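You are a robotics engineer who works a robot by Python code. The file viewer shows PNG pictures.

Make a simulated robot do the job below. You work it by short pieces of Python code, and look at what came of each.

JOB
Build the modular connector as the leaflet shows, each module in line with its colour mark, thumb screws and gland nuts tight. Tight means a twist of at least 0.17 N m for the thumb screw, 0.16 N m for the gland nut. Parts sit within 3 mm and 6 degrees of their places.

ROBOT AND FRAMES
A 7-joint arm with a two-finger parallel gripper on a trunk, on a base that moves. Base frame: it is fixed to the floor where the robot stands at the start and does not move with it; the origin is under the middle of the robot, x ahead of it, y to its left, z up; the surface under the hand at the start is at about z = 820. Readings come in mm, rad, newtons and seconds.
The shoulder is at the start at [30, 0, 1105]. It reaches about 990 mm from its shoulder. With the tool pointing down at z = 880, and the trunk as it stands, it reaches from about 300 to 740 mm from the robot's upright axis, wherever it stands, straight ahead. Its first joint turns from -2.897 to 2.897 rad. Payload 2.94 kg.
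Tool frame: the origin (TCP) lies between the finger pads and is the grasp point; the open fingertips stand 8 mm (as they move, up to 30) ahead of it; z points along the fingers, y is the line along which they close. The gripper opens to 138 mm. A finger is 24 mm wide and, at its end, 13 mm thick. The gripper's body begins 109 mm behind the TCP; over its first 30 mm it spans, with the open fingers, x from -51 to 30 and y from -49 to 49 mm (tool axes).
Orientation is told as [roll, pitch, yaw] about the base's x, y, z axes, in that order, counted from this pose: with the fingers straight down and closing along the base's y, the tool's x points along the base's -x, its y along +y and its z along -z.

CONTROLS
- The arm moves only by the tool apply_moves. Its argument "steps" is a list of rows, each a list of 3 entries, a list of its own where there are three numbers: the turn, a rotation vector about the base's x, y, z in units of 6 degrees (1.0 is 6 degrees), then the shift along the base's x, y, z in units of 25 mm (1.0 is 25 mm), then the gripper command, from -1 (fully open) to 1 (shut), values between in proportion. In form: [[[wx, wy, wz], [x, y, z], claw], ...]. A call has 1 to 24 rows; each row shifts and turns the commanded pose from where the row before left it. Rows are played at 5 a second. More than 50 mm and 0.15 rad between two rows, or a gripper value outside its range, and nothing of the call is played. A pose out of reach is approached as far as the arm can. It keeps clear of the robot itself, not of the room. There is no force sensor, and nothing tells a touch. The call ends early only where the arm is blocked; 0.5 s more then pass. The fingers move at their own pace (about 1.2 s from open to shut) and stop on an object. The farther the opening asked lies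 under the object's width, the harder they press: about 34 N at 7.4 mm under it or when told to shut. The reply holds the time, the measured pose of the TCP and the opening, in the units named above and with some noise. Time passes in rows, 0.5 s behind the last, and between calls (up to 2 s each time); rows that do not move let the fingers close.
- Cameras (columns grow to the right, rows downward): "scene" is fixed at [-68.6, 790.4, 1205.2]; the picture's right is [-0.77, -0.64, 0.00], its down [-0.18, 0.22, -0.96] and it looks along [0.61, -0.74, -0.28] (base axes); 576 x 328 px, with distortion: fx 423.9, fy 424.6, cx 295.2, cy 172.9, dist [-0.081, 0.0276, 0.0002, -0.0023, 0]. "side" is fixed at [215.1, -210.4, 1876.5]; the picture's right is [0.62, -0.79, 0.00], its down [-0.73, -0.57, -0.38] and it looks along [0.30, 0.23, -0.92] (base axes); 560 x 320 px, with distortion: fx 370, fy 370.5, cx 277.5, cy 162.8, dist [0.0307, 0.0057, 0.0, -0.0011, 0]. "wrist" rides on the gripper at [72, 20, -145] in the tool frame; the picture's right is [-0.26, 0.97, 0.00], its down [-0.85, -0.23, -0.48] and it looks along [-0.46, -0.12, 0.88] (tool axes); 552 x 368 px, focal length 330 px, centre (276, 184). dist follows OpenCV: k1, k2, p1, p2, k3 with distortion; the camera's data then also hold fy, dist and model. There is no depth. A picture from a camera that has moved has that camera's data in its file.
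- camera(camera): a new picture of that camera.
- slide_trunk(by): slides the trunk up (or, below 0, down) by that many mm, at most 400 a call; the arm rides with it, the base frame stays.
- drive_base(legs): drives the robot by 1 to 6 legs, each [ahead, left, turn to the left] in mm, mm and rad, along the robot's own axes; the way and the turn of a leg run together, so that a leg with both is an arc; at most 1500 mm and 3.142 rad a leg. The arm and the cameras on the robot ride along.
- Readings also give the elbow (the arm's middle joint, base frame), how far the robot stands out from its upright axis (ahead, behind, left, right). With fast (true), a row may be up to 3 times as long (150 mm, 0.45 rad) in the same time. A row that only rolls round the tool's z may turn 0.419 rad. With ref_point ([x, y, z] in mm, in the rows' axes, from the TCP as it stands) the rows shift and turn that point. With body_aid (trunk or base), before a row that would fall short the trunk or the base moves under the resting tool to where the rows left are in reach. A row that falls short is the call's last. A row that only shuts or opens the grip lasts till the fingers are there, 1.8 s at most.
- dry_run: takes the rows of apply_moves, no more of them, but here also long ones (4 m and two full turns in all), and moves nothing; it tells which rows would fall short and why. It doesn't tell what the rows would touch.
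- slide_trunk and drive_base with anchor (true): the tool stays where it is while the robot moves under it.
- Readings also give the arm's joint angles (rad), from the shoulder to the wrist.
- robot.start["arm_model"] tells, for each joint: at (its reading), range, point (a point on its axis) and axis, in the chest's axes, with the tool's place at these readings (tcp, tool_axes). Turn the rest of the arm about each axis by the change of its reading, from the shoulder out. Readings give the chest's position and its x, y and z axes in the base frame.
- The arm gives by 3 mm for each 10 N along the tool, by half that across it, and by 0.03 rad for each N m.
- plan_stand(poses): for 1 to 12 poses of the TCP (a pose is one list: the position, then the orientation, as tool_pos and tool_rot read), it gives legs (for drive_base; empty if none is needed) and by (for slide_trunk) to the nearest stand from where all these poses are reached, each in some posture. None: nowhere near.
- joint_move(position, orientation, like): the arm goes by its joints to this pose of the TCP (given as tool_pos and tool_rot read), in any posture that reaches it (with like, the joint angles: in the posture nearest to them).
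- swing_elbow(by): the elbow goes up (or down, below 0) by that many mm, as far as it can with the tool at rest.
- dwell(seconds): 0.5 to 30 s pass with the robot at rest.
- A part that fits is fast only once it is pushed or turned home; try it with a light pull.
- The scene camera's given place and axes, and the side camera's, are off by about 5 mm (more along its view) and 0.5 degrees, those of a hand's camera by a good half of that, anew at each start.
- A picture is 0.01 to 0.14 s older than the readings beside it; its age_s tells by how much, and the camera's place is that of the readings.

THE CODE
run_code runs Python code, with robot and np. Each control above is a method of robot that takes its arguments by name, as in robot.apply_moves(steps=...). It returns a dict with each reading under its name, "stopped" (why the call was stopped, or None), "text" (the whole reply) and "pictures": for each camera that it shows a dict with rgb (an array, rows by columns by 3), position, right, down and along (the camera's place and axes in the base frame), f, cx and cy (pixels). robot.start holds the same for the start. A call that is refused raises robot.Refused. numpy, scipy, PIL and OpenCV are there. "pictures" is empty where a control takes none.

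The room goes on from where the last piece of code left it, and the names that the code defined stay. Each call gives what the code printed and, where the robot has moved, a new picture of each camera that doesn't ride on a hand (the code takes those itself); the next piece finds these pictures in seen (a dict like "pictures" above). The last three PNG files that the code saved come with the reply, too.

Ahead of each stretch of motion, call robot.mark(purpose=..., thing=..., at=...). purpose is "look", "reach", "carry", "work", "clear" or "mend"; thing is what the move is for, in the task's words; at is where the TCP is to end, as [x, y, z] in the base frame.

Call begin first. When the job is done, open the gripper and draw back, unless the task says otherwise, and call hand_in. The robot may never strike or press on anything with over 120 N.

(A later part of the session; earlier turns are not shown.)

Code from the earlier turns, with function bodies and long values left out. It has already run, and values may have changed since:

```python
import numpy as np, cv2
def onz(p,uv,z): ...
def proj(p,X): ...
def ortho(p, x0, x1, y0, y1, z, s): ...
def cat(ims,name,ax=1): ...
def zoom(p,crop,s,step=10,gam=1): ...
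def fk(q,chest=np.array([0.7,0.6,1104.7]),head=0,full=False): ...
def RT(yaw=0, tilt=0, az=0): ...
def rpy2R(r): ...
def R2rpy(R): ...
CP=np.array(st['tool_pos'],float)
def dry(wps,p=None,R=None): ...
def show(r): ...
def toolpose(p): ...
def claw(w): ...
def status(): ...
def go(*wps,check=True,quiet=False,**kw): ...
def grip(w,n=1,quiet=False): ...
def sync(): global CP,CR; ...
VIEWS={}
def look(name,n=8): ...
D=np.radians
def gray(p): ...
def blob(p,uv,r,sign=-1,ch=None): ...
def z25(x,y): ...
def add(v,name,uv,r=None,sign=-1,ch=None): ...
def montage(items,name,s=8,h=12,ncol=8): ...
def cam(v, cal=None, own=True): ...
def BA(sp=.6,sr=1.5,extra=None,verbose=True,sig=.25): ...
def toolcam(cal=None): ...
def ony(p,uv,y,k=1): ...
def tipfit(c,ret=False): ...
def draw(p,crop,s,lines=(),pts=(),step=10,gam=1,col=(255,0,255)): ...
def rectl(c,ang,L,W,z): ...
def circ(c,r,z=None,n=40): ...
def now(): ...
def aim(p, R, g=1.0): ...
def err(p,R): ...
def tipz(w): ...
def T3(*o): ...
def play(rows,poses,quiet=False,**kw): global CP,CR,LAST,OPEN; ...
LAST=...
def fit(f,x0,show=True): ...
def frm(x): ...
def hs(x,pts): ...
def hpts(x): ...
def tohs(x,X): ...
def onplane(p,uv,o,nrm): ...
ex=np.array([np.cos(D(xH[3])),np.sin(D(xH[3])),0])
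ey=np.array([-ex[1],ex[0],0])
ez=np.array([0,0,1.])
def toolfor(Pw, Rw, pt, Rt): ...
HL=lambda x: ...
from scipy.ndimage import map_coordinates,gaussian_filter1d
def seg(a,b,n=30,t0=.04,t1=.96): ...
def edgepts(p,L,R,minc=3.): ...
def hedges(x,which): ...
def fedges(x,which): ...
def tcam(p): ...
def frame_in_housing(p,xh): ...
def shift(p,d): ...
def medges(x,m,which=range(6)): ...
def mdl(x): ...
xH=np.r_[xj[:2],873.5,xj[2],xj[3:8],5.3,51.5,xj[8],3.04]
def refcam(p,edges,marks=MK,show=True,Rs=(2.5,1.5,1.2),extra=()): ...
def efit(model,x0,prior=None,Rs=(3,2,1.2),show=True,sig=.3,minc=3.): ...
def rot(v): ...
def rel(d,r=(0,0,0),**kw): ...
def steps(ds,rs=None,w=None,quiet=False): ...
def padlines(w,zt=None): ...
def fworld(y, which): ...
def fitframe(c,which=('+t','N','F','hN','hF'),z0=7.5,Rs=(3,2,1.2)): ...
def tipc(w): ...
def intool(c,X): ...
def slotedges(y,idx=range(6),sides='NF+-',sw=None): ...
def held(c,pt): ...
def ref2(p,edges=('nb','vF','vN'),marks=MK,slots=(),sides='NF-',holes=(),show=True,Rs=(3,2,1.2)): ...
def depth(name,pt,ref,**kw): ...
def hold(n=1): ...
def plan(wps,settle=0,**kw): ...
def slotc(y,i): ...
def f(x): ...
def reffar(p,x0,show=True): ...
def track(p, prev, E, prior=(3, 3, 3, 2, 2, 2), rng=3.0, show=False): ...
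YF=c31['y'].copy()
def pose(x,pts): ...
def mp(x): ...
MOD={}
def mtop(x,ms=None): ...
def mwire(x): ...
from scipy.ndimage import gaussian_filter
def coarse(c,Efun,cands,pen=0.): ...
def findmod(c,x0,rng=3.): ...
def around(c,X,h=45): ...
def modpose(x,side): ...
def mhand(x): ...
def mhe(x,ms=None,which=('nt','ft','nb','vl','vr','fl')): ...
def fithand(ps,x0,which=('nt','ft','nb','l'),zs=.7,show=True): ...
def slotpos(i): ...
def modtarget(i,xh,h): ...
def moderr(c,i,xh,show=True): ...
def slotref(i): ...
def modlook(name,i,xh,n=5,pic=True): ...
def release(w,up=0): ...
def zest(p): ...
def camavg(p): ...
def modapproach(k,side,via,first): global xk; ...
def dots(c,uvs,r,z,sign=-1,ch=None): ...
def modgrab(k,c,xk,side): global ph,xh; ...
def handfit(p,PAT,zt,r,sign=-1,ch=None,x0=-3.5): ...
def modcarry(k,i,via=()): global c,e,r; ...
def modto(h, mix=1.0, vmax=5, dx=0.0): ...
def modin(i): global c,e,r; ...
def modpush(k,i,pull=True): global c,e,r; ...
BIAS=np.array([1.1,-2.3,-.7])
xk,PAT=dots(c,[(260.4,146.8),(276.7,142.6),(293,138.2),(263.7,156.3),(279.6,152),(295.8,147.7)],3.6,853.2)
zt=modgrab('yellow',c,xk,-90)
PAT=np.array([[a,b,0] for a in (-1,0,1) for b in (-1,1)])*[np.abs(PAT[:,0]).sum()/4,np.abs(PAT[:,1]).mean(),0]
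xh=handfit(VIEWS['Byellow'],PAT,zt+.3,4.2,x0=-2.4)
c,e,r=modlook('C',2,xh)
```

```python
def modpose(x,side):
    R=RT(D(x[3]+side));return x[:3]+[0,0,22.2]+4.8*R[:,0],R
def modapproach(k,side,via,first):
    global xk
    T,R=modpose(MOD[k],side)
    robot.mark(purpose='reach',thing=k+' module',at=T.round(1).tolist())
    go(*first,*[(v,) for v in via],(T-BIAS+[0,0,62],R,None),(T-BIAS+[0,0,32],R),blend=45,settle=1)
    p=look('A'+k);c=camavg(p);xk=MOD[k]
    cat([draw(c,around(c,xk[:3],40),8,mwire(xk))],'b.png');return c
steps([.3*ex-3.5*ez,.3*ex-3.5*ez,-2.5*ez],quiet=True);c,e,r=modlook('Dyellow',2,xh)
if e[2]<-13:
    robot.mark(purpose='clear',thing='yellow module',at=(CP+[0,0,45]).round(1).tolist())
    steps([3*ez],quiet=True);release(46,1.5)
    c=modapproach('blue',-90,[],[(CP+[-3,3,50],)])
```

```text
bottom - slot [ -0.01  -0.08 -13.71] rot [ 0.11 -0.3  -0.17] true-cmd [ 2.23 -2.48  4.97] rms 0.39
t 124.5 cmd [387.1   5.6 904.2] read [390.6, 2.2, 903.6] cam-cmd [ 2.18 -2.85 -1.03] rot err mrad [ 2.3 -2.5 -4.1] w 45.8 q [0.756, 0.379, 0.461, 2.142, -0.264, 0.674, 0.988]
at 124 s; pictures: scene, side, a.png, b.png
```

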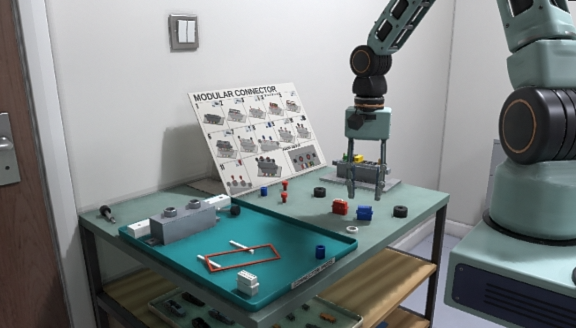

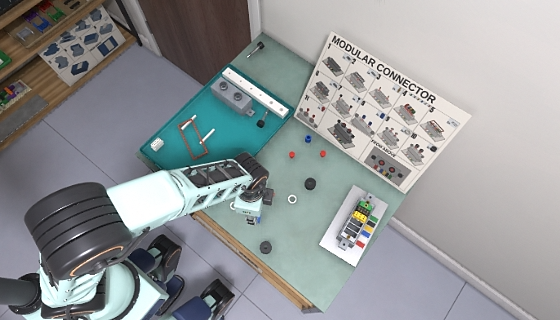

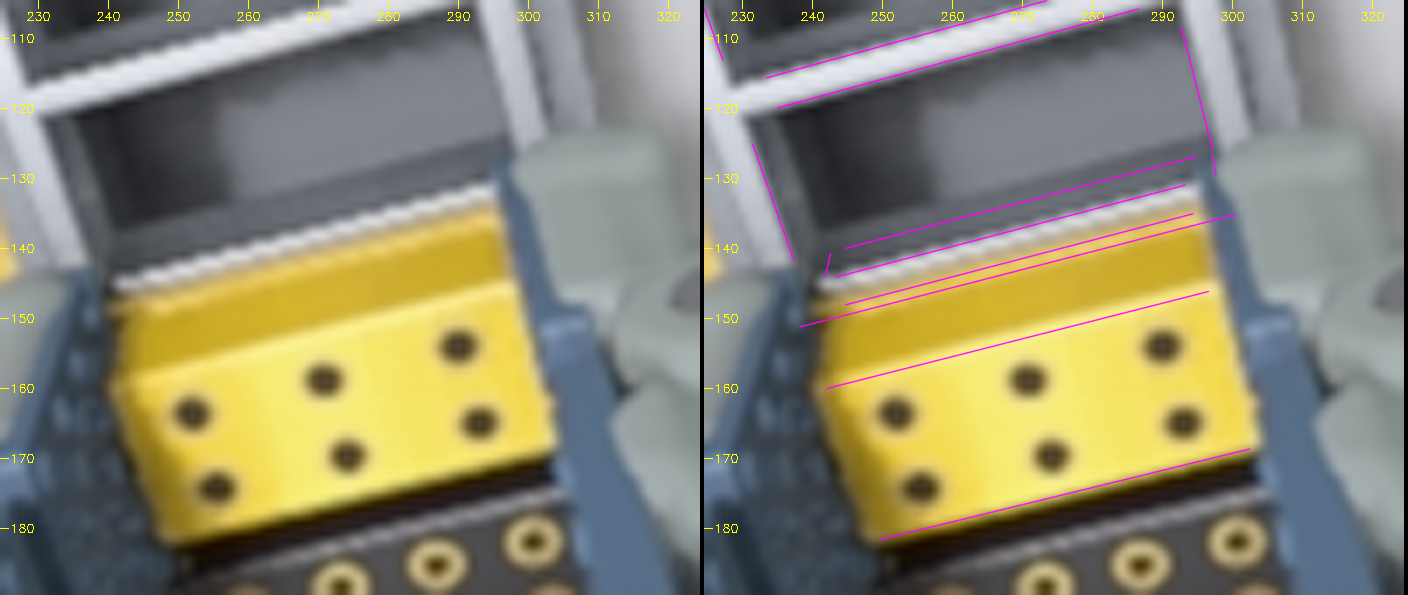

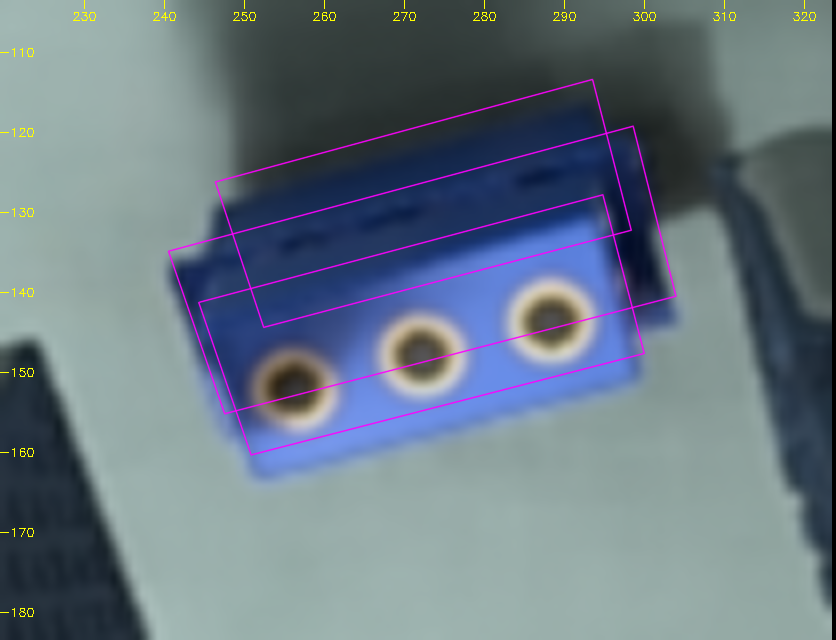

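```python
xk,PAT=dots(c,[(256.2,152),(272.2,147.8),(288.3,143.5)],4.2,849.3)
zt=modgrab('blue',c,xk,-90)
PAT=np.array([[a,0,0] for a in (-1,0,1)])*[np.abs(PAT[:,0]).sum()/2,0,0]
def findx(p,PAT,zt,r):
    tc=tcam(p);g=gaussian_filter(gray(p),r*.45)-gaussian_filter(gray(p),r*1.0);best=None
    for x0 in np.arange(-8,-1,.25):
        uv=proj(tc,PAT@mhand(np.zeros(6)).T+[x0,0,zt]);s=map_coordinates(g,[uv[:,1],uv[:,0]],order=1).mean()
        if best is None or s<best[0]: best=(s,x0)
    return best[1]
x0=findx(ph,PAT,zt,4.8);xh=handfit(ph,PAT,zt,4.8,x0=x0)
if 31<LAST['width']<33:
    modcarry('blue',3);xh=handfit(VIEWS['Bblue'],PAT,zt,4.8,x0=x0);e,r=moderr(c,3,xh)
```

```text
centre [390.74  -3.21 849.3 ] yaw 26.59 pattern [[-10.51, 0.03], [0.02, -0.06], [10.49, 0.03]]
t 126.1 cmd [386.3   3.9 872.3] read [389.3, -0.4, 871.2] cam-cmd [ 2.88 -3.77 -0.02] rot err mrad [ 1.8  0.2 -1.4] w 32.1 q [0.716, 0.45, 0.412, 2.154, -0.312, 0.595, 1.03]
z in hand 22.17951458716084
x [-4.36 -0.15 21.99  0.06  0.14 -0.56] n 8 rms 0.18 bad edges []
dot res 0.19
t 129.2 cmd [ 529.9 -233.2  939.8] read [532.0, -234.1, 938.2] cam-cmd [ 3.6   0.02 -2.61] rot err mrad [-2.1 -1.  -2.1] w 32.1 q [0.939, 0.946, 0.623, 1.094, -0.522, 1.244, -0.447]
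bottom - slot [1.3  0.83 5.98] rot [ 0.1  -0.06 -0.03] true-cmd [ 2.56 -1.4  -1.73] rms 0.42
x [-4.39 -0.12 21.65  0.09  0.29 -0.66] n 8 rms 0.56 bad edges [(0, 0.56)]
dot res 0.18
bottom - slot [1.26 0.84 6.32] rot [0.06 0.09 0.07] true-cmd [ 2.56 -1.4  -1.73] rms 0.42
at 129 s; pictures: scene, side, a.png
```

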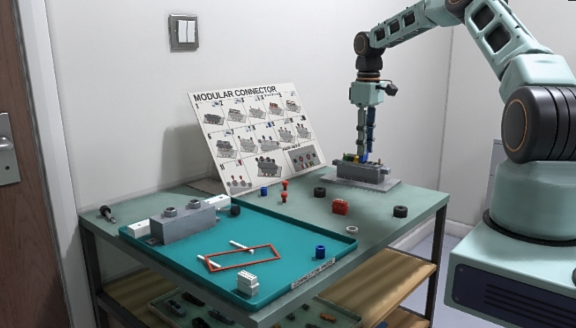

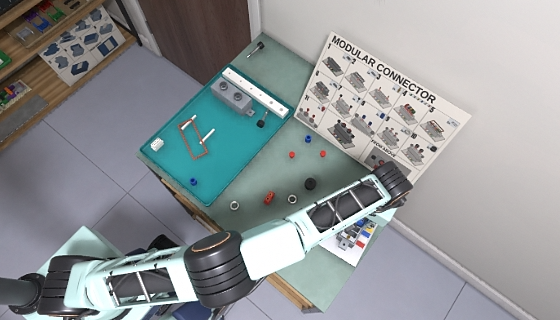

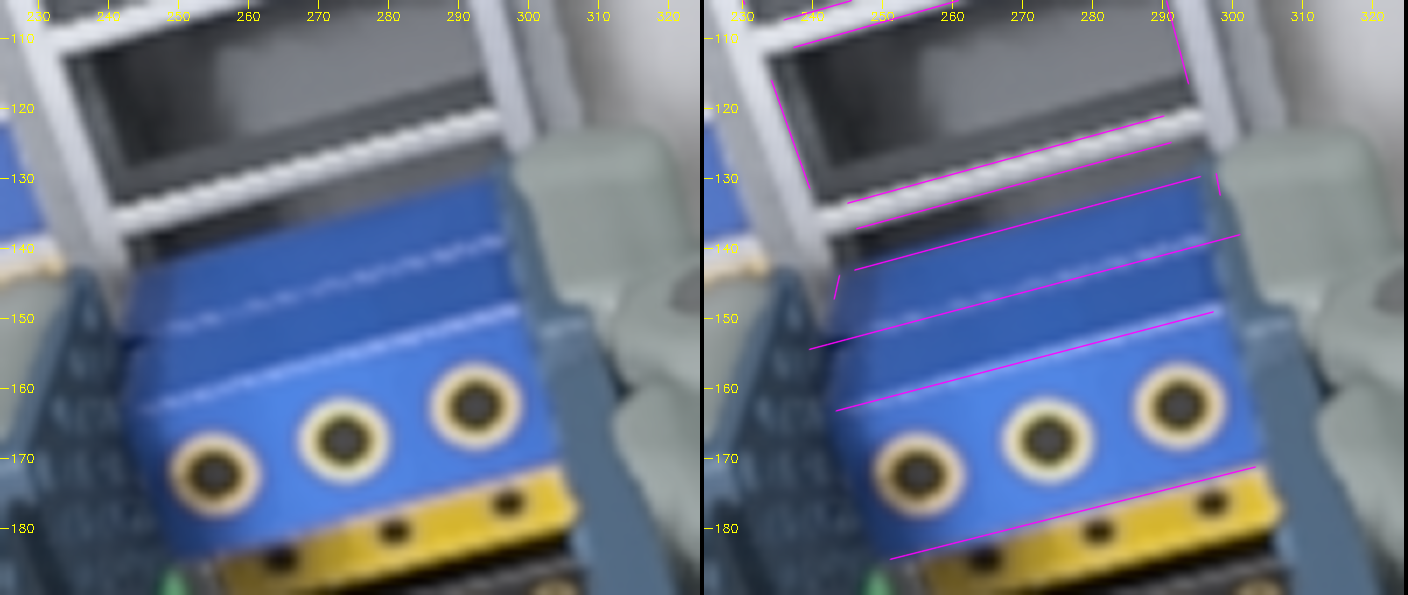

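```python
def modin(i,g=.8):
    global c,e,r
    steps([-e*[1,1,0]*g+[0,0,-max(e[2]-2.5,0)],[0,0,-min(e[2],2.5)-2.2]],quiet=True)
    c,e,r=modlook('C',i,xh)
modin(3)
```

```text
bottom - slot [ 0.14 -0.15 -1.98] rot [0.17 0.06 0.04] true-cmd [ 2.46 -1.83 -1.51] rms 0.42
at 130 s; pictures: scene, side, a.png
```

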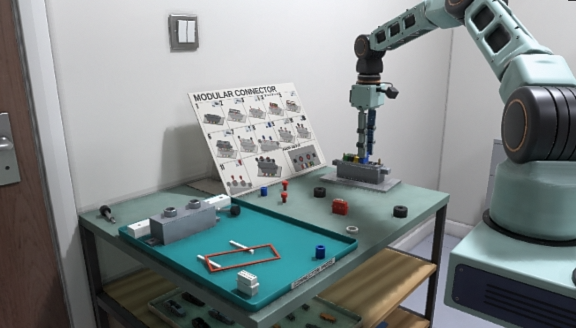

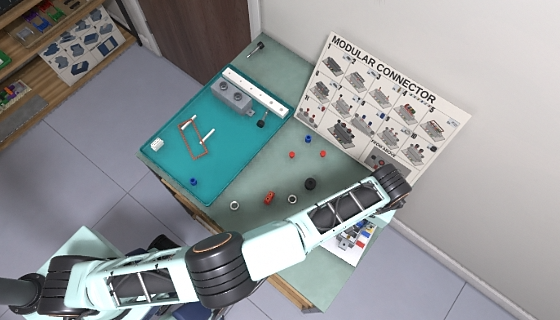

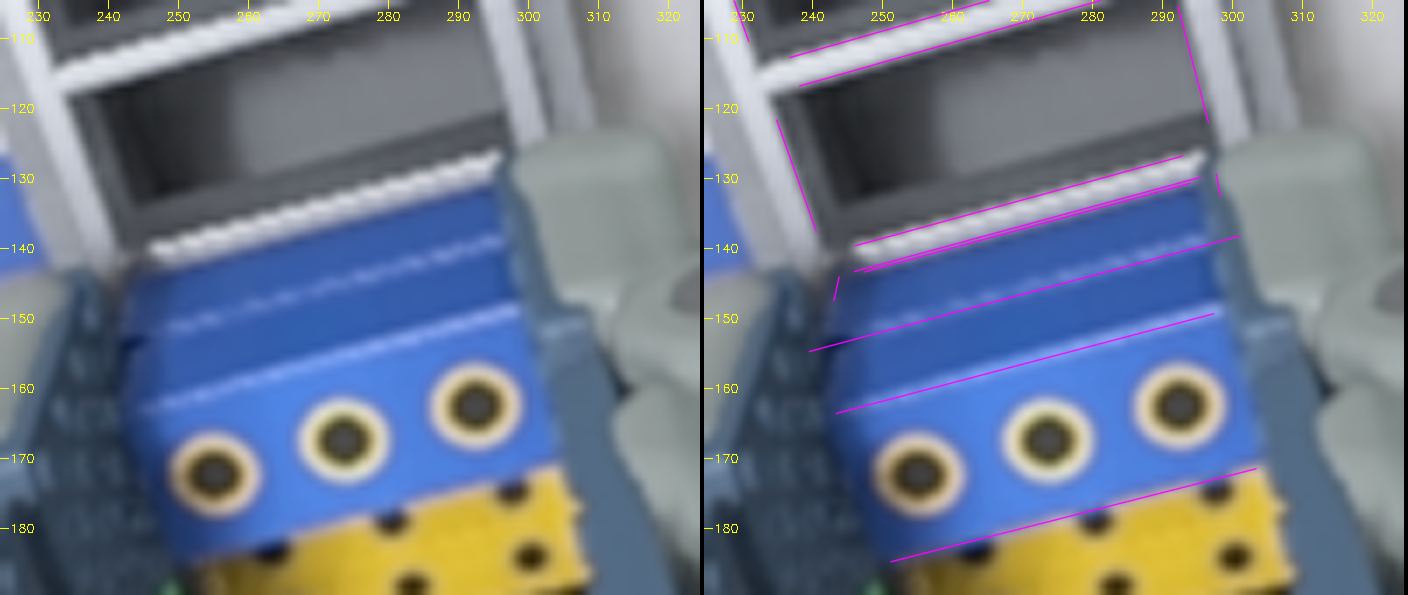

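```python
BIAS=np.array([2.,-2.3,-1.])
def modseat(k,i):
    global c,e,r
    robot.mark(purpose='work',thing=k+' module',at=(CP-[0,0,12]).round(1).tolist())
    d=13.9+e[2]+4.5;steps([-e*[.4,.4,0]+[0,0,-d*.2],[0,0,-d*.3],[0,0,-d*.3],[0,0,-d*.2]],quiet=True);c,e,r=modlook('D'+k,i,xh)
    if e[2]>-12.8: raise RuntimeError('not seated')
    robot.mark(purpose='clear',thing=k+' module',at=(CP+[0,0,45]).round(1).tolist())
    release(46,3.5)
modseat('blue',3)
MOD['white'][2]=853.2
c=modapproach('white',90,[],[(CP+[-3,3,50],)])
```

```text
bottom - slot [  0.26   0.23 -13.94] rot [ 0.12 -0.22  0.14] true-cmd [ 2.36 -1.45  2.92] rms 0.43
t 136.1 cmd [372.8 382.3 908.4] read [374.9, 381.0, 908.8] cam-cmd [ 1.63  0.23 -0.58] rot err mrad [ 0.9 -2.7  0.4] w 46.1 q [0.199, 0.644, 1.007, 2.012, -0.716, 0.887, -0.354]
at 136 s; pictures: scene, side, a.png, b.png
```

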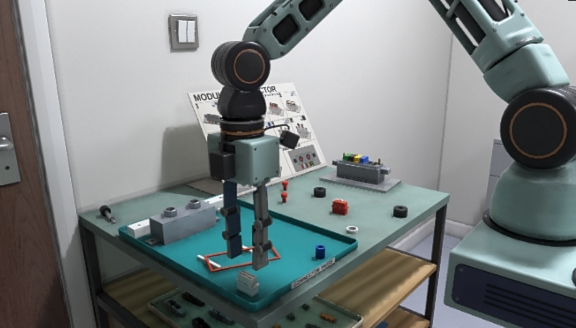

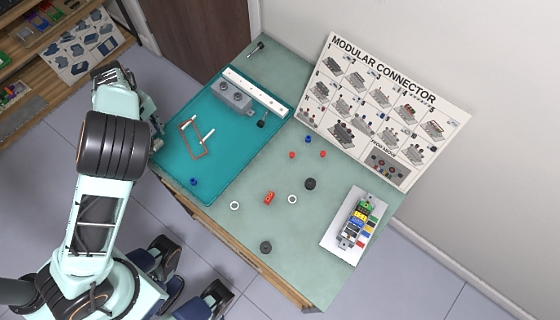

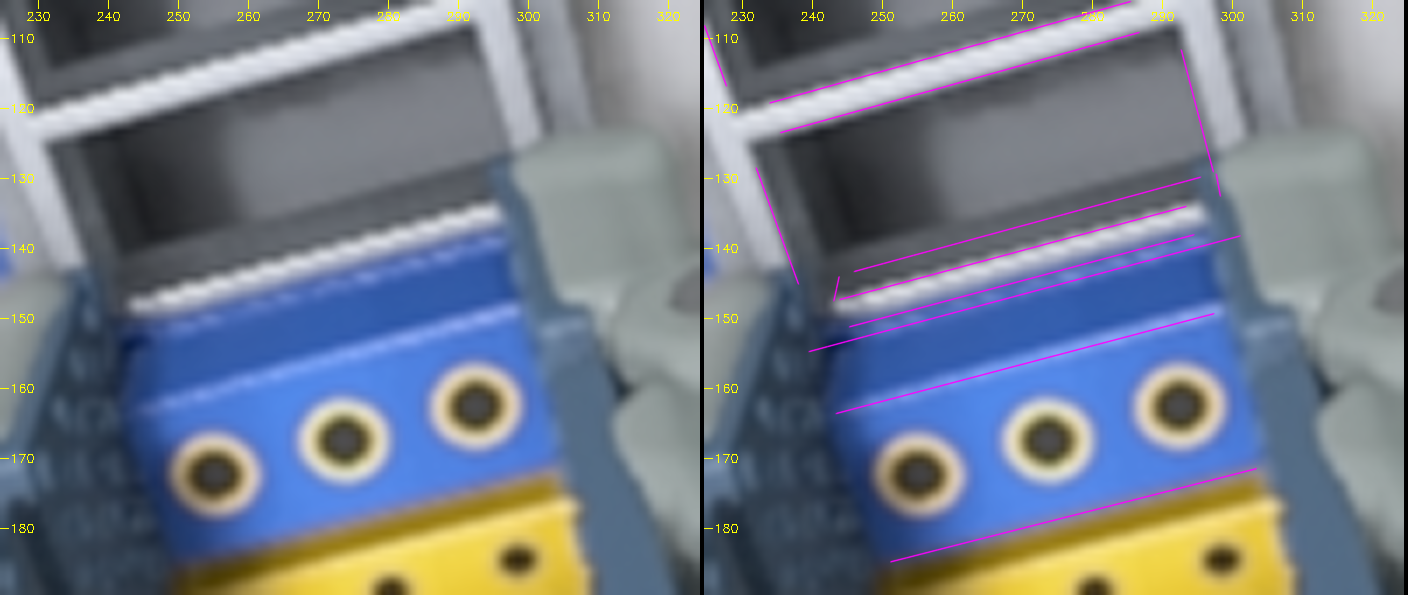

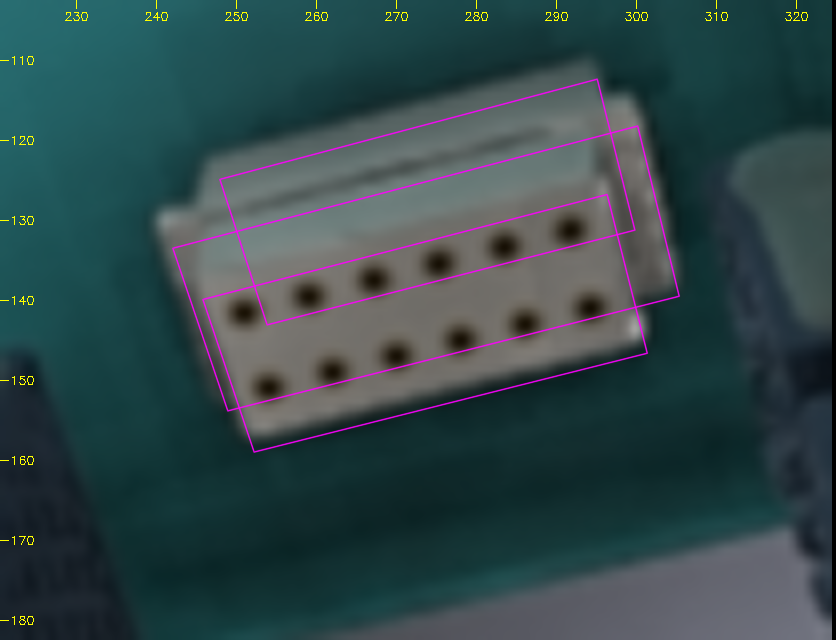

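```python
uv=[(251+8.14*i,141.5-2.07*i) for i in range(6)]+[(254+8.06*i,150.9-2.0*i) for i in range(6)]
xk,PAT=dots(c,uv,3.2,853.2)
zt=modgrab('white',c,xk,90)
PAT=np.array([[a,b,0] for a in (-2.5,-1.5,-.5,.5,1.5,2.5) for b in (-1,1)])*[np.abs(PAT[:,0]).mean()/1.5,np.abs(PAT[:,1]).mean(),0]
x0=findx(ph,PAT,zt,3.6);xh=handfit(ph,PAT,zt,3.6,x0=x0)
if 31<LAST['width']<33:
    modcarry('white',4);xh=handfit(VIEWS['Bwhite'],PAT,zt,3.6,x0=x0);e,r=moderr(c,4,xh)
    cat([draw(c,(150,0,400,200),5,slotref(4))],'b.png')
```

```text
centre [375.08 383.35 853.2 ] yaw -0.94 pattern [[13.03, -3.26], [7.82, -3.26], [2.58, -3.25], [-2.6, -3.27], [-7.8, -3.27], [-12.99, -3.28], [13.0, 3.26], [7.79, 3.27], [2.6, 3.27], [-2.61, 3.26], [-7.81, 3.24], [-13.02, 3.29]]
t 137.8 cmd [373.1 379.7 875.8] read [374.5, 379.0, 874.6] cam-cmd [ 3.43 -0.38 -0.66] rot err mrad [ 0.5  0.  -1.7] w 31.8 q [0.154, 0.691, 0.932, 2.035, -0.78, 0.815, -0.305]
z in hand 21.542280840970875
x [-6.19 -0.03 20.28  0.05  0.3  -0.07] n 8 rms 0.72 bad edges [(0, 0.72)]
dot res 0.17
t 142.1 cmd [ 510.1 -235.2  938.3] read [513.6, -238.6, 936.7] cam-cmd [ 3.99 -3.82 -1.06] rot err mrad [-1.5  1.2  2.9] w 31.8 q [0.976, 0.908, 0.609, 1.171, -0.501, 1.206, -0.475]
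bottom - slot [ 0.65 -0.87  7.2 ] rot [-0.09 -0.04  0.12] true-cmd [ 3.   -3.01 -0.81] rms 0.35
x [-5.85  0.03 19.53  0.09  0.4  -0.08] n 8 rms 0.62 bad edges [(0, 0.54)]
dot res 0.54
bottom - slot [ 0.25 -0.83  7.95] rot [-0.14  0.06  0.13] true-cmd [ 3.   -3.01 -0.81] rms 0.35
at 142 s; pictures: scene, side, a.png, b.png
```

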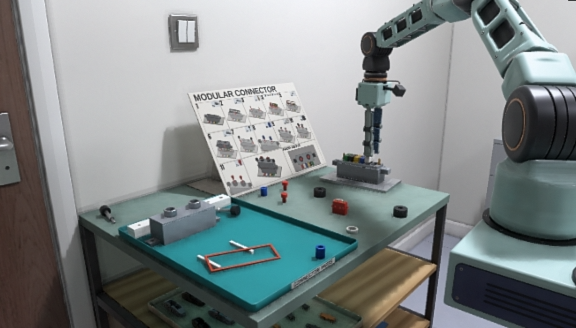

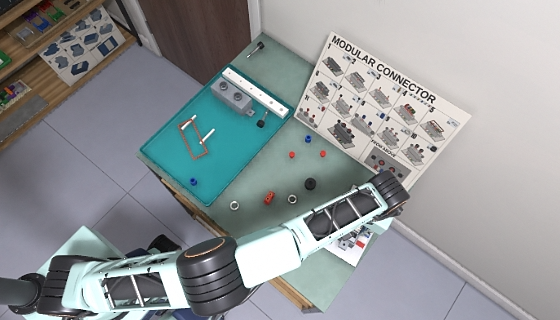

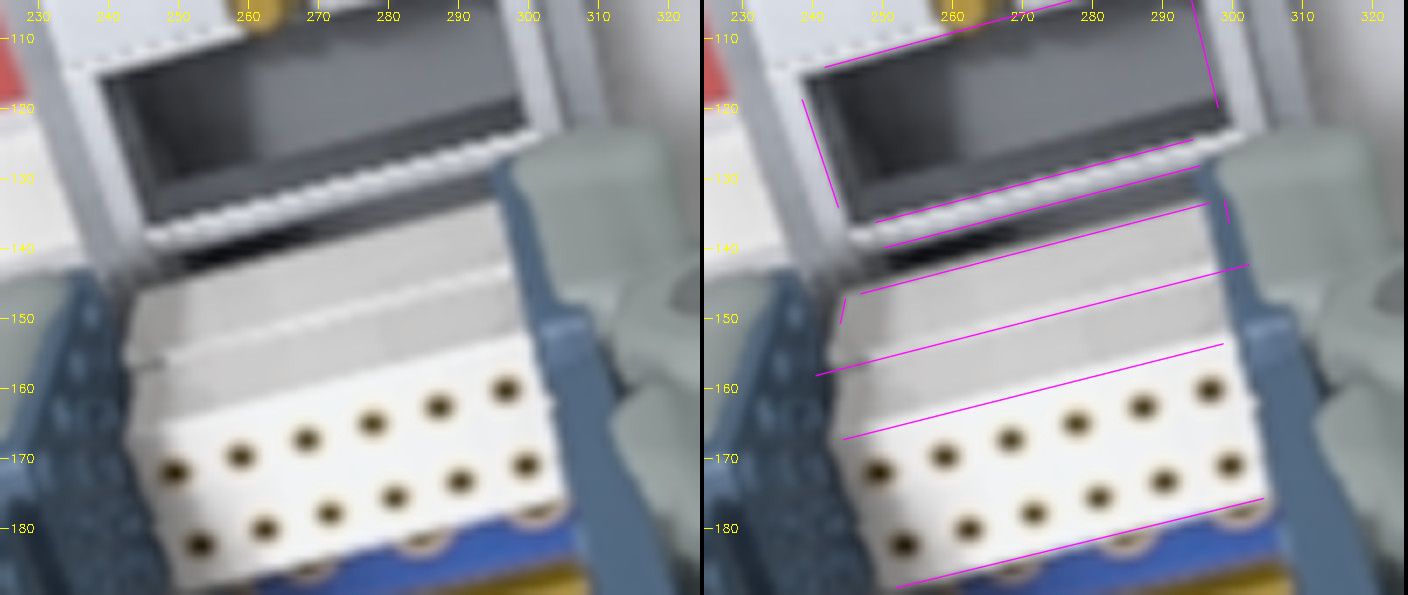

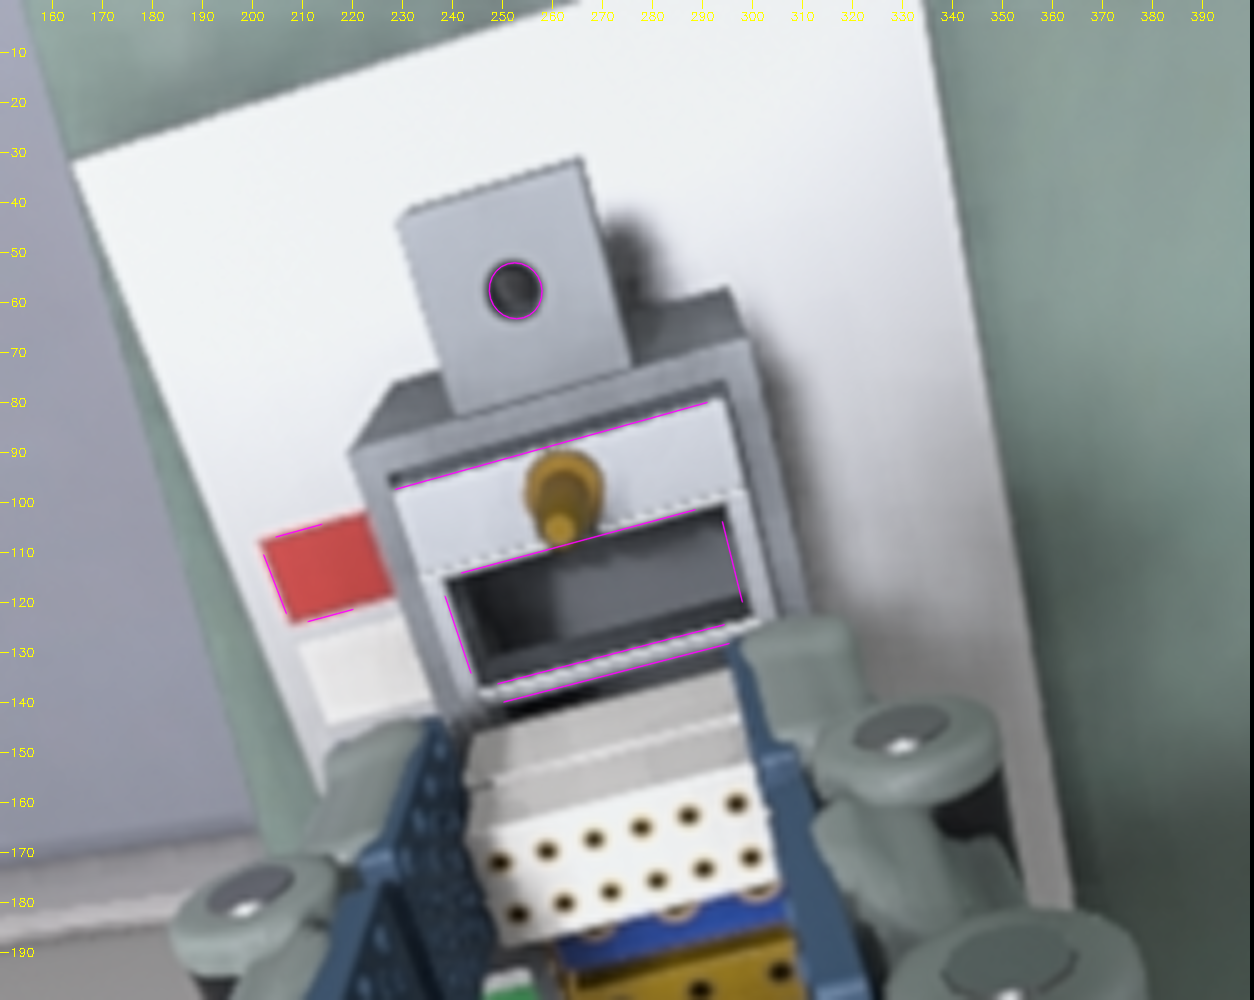

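```python
xh=handfit(ph,PAT,zt,3.6,x0=x0);e,r=moderr(c,4,xh);cW=c
modin(4)
```

```text
x [-6.19 -0.03 20.28  0.05  0.3  -0.07] n 8 rms 0.72 bad edges [(0, 0.72)]
dot res 0.17
bottom - slot [ 0.65 -0.87  7.2 ] rot [-0.09 -0.04  0.12] true-cmd [ 3.   -3.01 -0.81] rms 0.35
bottom - slot [ 0.23 -0.29 -3.22] rot [-0.05 -0.12  0.11] true-cmd [ 3.04 -3.15 -1.84] rms 0.38
at 143 s; pictures: scene, side, a.png
```

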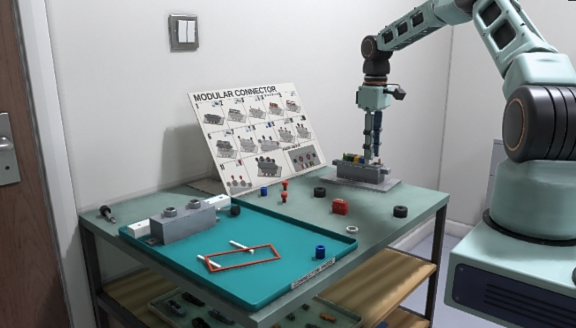

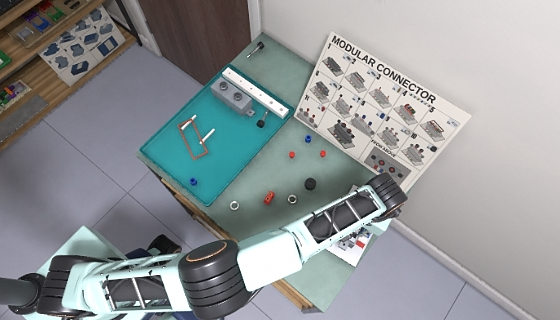

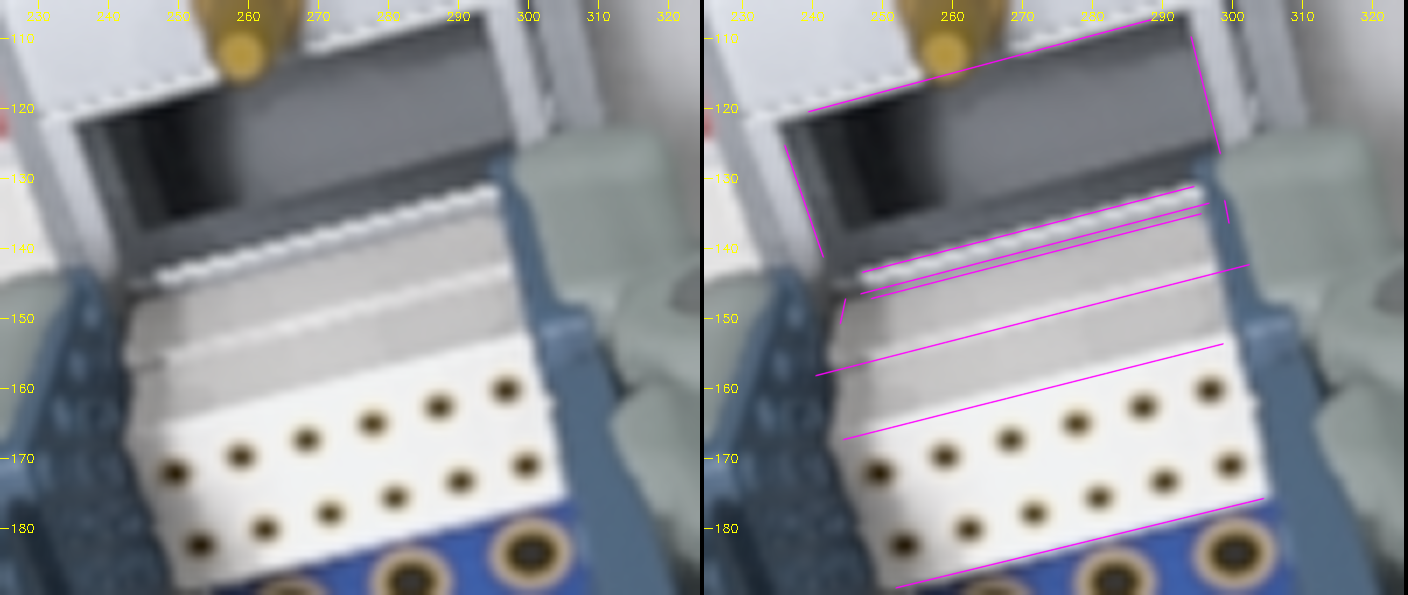

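```python
modseat('white',4)
BIAS=np.array([2.4,-2.5,-1.])
c=modapproach('red',90,[],[(CP+[-3,3,50],)])
# plate and ear outline as further references
for uv in [(163.5,31.7),(230,42),(265.3,31),(240.3,82.3),(276,73)]: print(tohs(xH,onz(cW,uv,830.3 if uv[0]<200 else 873.5)).round(2))
for uv in [(334,0),(345,70),(260,1)]: print(tohs(xH,onz(cW,uv,830.3)).round(2))
```

```text
bottom - slot [  0.83   0.23 -14.67] rot [-0.26 -0.24  0.08] true-cmd [ 3.57 -2.49  1.88] rms 0.44
t 148.3 cmd [450.3   4.5 904.5] read [453.2, 1.1, 904.2] cam-cmd [ 0.19 -2.09  0.84] rot err mrad [-0.4  2.2 -1.3] w 46.3 q [1.082, 0.721, 1.019, 1.936, -0.771, 0.941, -1.374]
[-104.61  -57.38  -43.2 ]
[-89.31  -9.85   0.  ]
[-89.5   10.92   0.  ]
[-66.7  -11.18   0.  ]
[-66.26  10.76   0.  ]
[-92.84  57.08 -43.2 ]
[-47.81  56.78 -43.2 ]
[-104.89   10.62  -43.2 ]
at 148 s; pictures: scene, side, a.png, b.png
```

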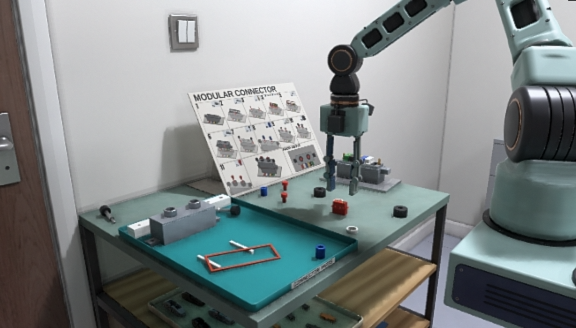

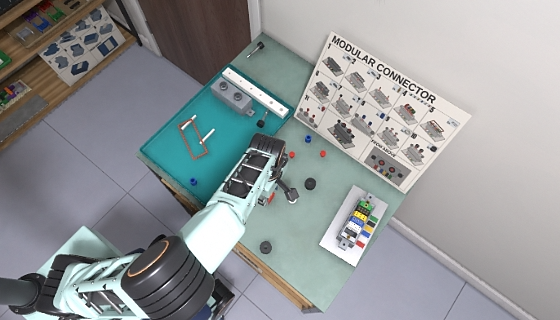

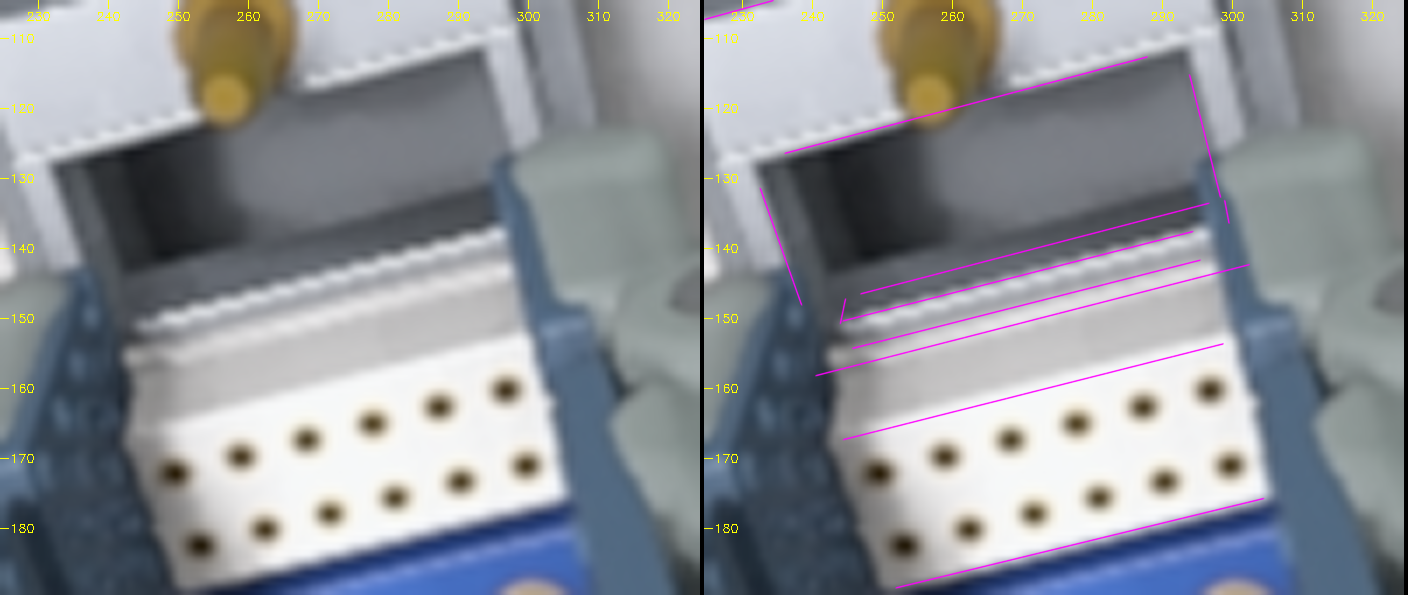

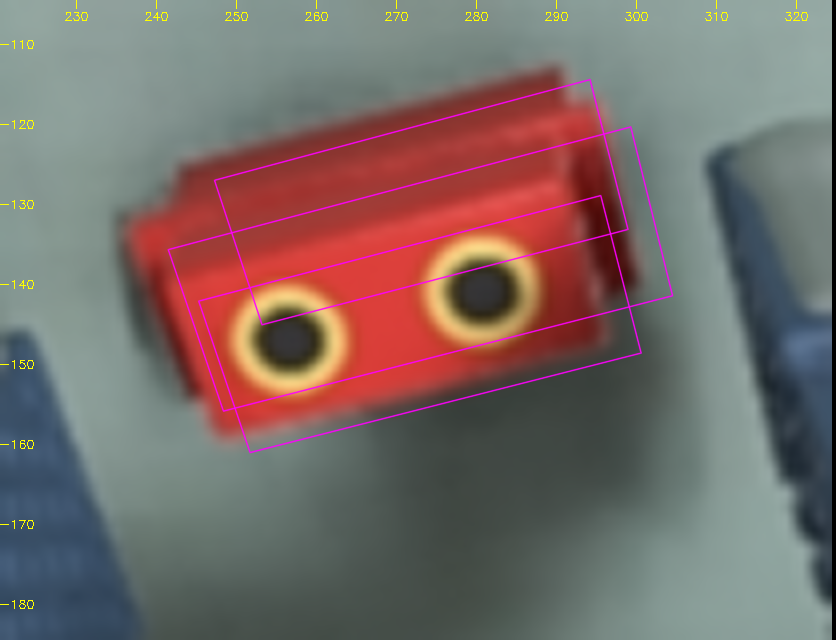

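```python
ZP=-43.2
def plate(which):
    E={'N':seg([-104.7,-57.2,ZP],[-104.7,57.2,ZP],30),'F':seg([104.7,-57.2,ZP],[104.7,57.2,ZP],30),'-N':seg([-104.7,-57.2,ZP],[-55,-57.2,ZP],15),'+N':seg([-104.7,57.2,ZP],[-55,57.2,ZP],15),'-':seg([-104.7,-57.2,ZP],[104.7,-57.2,ZP],40),'+':seg([-104.7,57.2,ZP],[104.7,57.2,ZP],40),
       'eN':seg([-89.4,-10.9,0],[-89.4,10.9,0],10),'eN+':seg([-89.4,10.9,0],[-67,10.9,0],10),'eN-':seg([-89.4,-10.9,0],[-67,-10.9,0],10),'eF':seg([89.4,-10.9,0],[89.4,10.9,0],10),'eF+':seg([89.4,10.9,0],[67,10.9,0],10),'eF-':seg([89.4,-10.9,0],[67,-10.9,0],10)}
    return [hs(xH,E[w]) for w in which]
_slotref=slotref
def slotref(i):
    if i<5: return _slotref(i)
    return [slotedges(YF,[5],'N')[0][k] for k in (slice(0,4),slice(8,12))]+hedges(xH,['eN'])+fworld(YF,['N'])+plate(['N','-N','+N','eN','eN+'])
def modcarry(k,i,via=()):
    global c,e,r
    T,R=modtarget(i,xh,7)
    robot.mark(purpose='carry',thing=k+' module',at=(T-[0,0,21]).round(1).tolist())
    dirv=(CP-T)*[1,1,0];dirv/=np.linalg.norm(dirv)
    go((CP+[0,0,62]-dirv*4,),*[(v,) for v in via],(T+dirv*30+[0,0,52],R),(T-BIAS+[0,0,26],R),(T-BIAS,R),blend=45,settle=1)
    c,e,r=modlook('B'+k,i,xh,8)
xk,PAT=dots(c,[(256.6,147),(280.8,141)],5.6,849.3)
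zt=modgrab('red',c,xk,90)
PAT=np.array([[a,0,0] for a in (-1,1)])*[np.abs(PAT[:,0]).mean(),0,0]
x0=findx(ph,PAT,zt,6.4);xh=handfit(ph,PAT,zt,6.4,x0=x0)
if 31<LAST['width']<33:
    modcarry('red',5)
    cat([draw(c,(150,0,400,200),5,slotref(5))],'b.png')
```

```text
centre [454.69   5.52 849.3 ] yaw 6.67 pattern [[7.88, 0.0], [-7.88, 0.0]]
t 150.1 cmd [453.4   3.4 871.7] read [455.5, -0.4, 871.0] cam-cmd [ 3.4  -3.13 -0.25] rot err mrad [-1.3  0.2  2.4] w 32.0 q [1.031, 0.777, 0.949, 1.932, -0.827, 0.887, -1.332]
z in hand 21.61724226795252
x [-6.01 -0.   21.55  0.01  0.23 -0.15] n 8 rms 0.28 bad edges []
dot res 0.05
t 154.1 cmd [ 493.3 -236.7  939.6] read [495.3, -237.4, 939.8] cam-cmd [3.01 1.8  0.11] rot err mrad [-1.3 -3.2  2.4] w 32.0 q [1.023, 0.857, 0.621, 1.267, -0.497, 1.164, -0.473]
bottom - slot [-1.04  2.94  7.74] rot [-0.09 -0.28  0.05] true-cmd [ 0.83  0.39 -0.29] rms 0.32
at 154 s; pictures: scene, side, a.png, b.png
```

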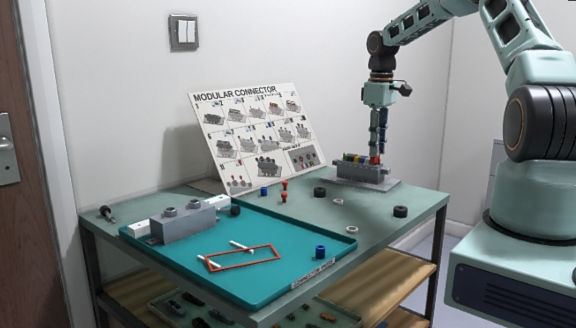

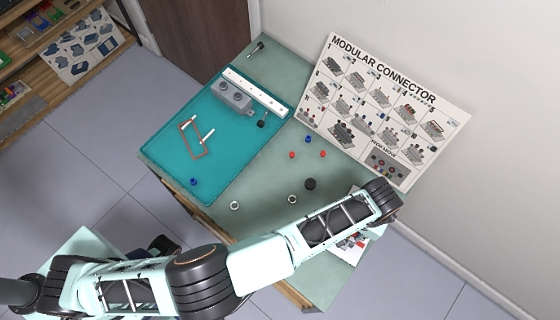

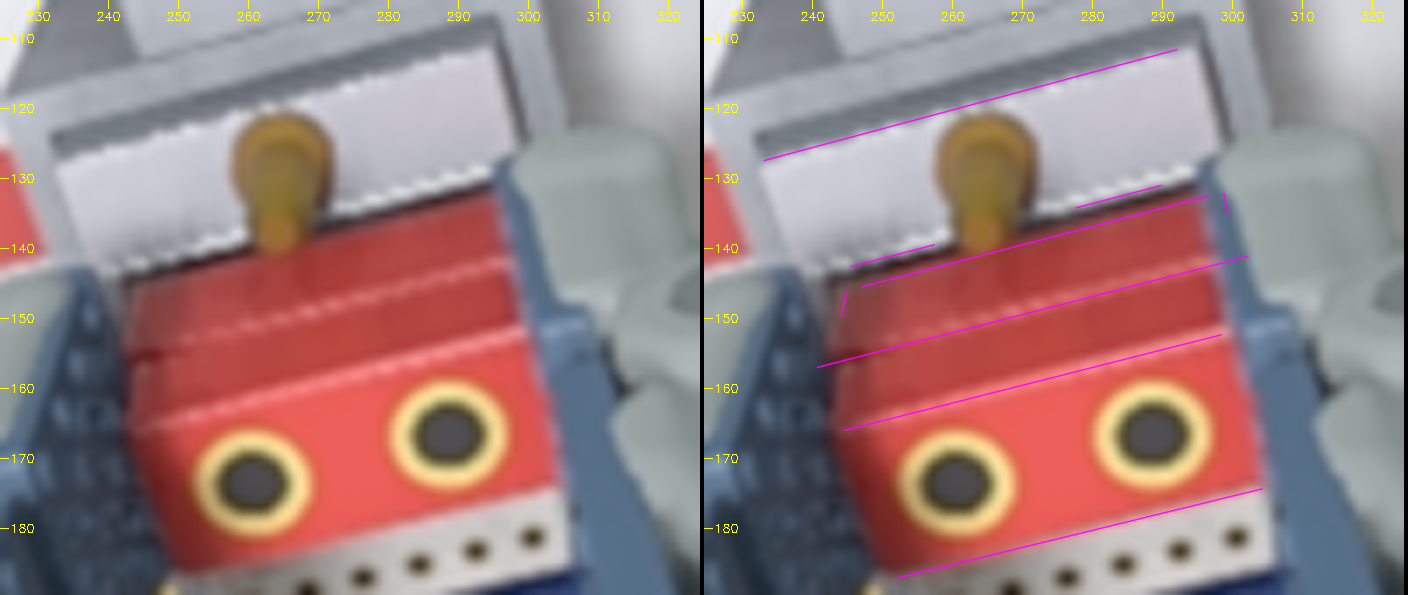

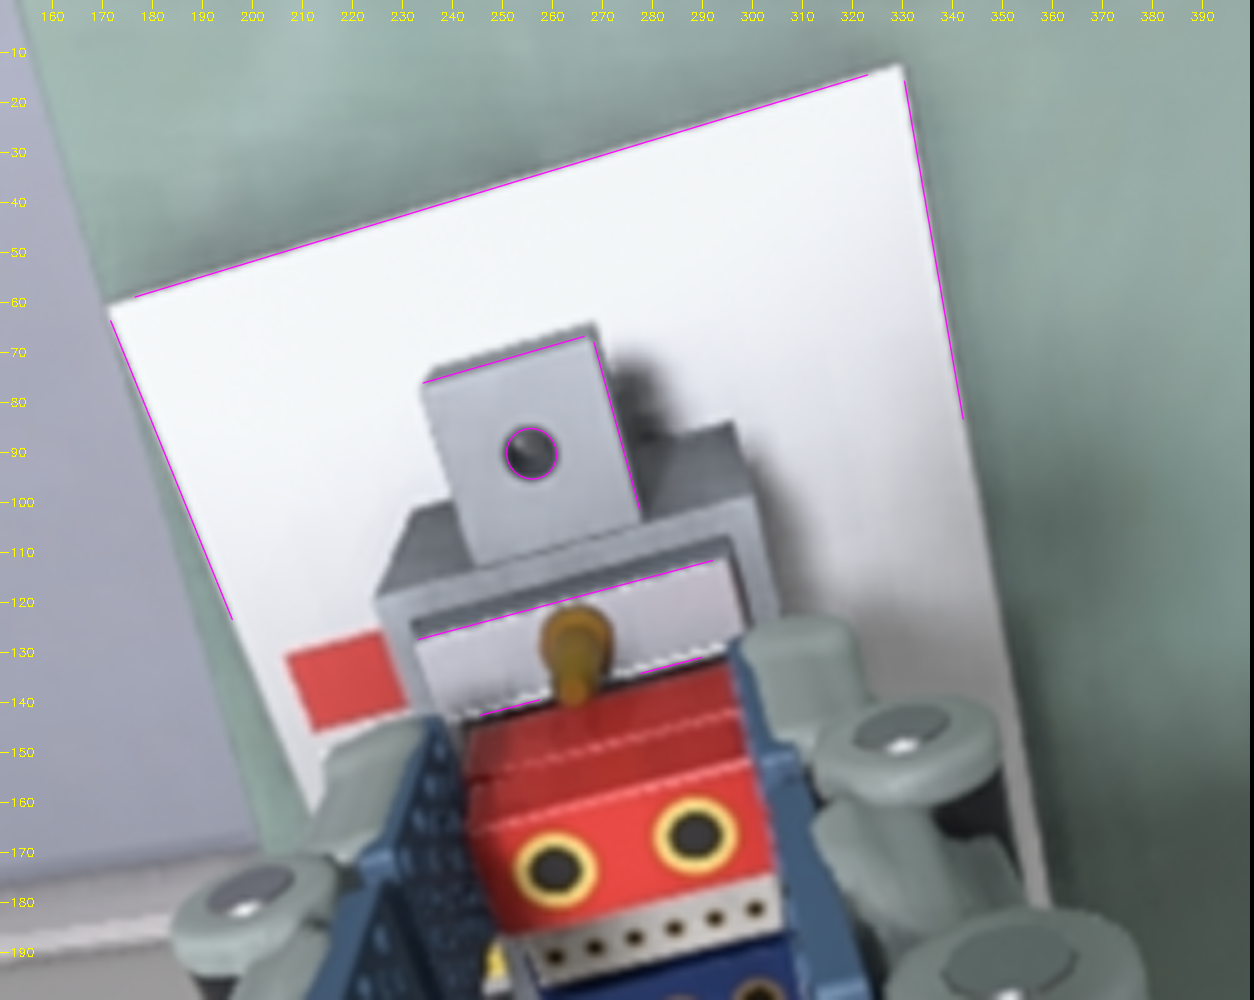

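```python
modto(3.2,.55);c,e,r=modlook('C',5,xh,pic=False)
if np.abs(e[:2]).max()<1.8: modin(5)
```

```text
bottom - slot [0.58 0.05 3.88] rot [-0.13 -0.29  0.03] true-cmd [ 2.1  -0.76  0.07] rms 0.3
bottom - slot [-0.69 -1.27  1.48] rot [-0.24 -0.45  0.02] true-cmd [ 1.29 -2.02  3.73] rms 0.32
at 156 s; pictures: scene, side, a.png
```

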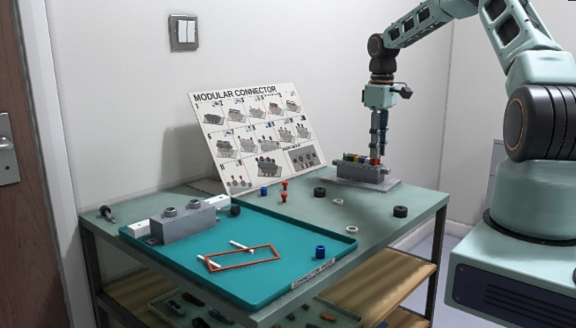

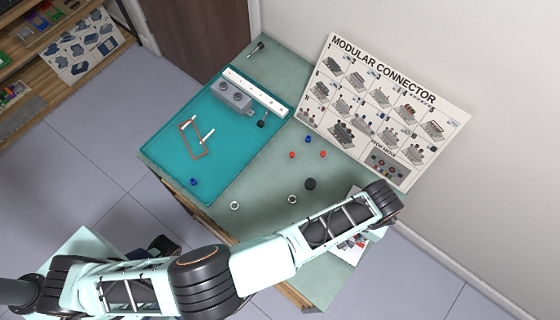

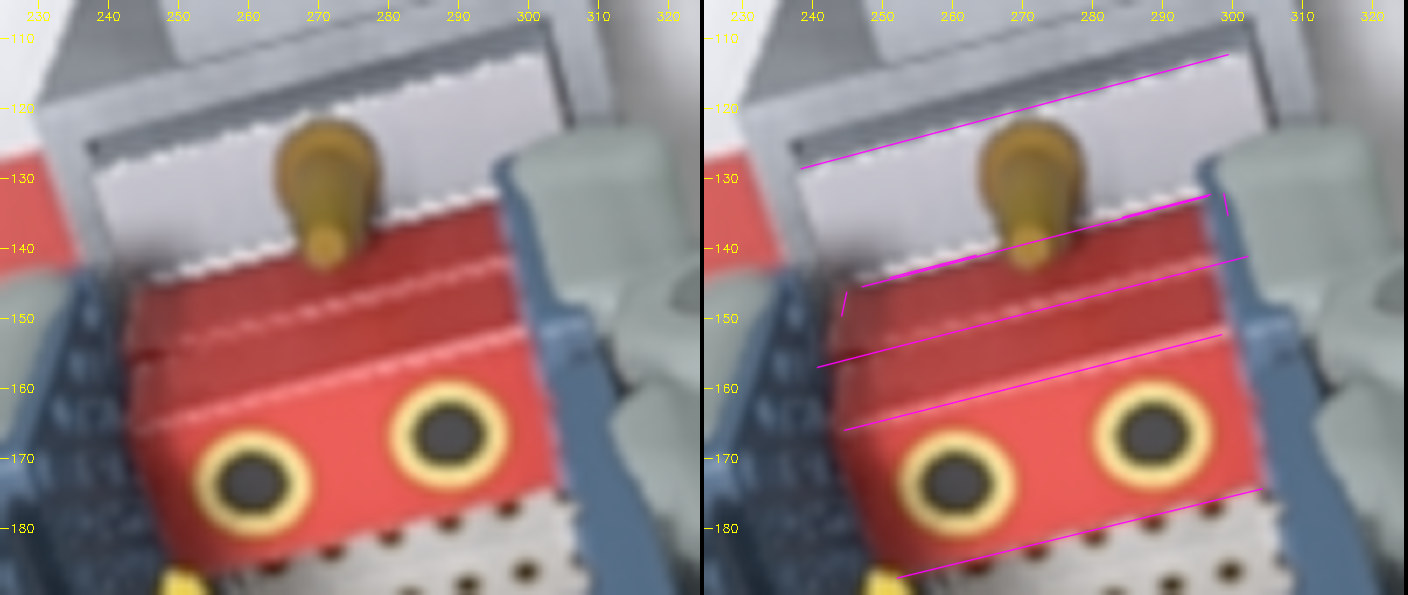

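```python
steps([2.4*ez+.3*ey+.2*ex,.5*ey+.15*ex,.5*ey],quiet=True);c,e,r=modlook('C',5,xh)
```

```text
bottom - slot [-0.37 -1.62  1.51] rot [-0.15 -0.22 -0.04] true-cmd [ 1.63 -3.74  1.39] rms 0.32
at 157 s; pictures: scene, side, a.png
```

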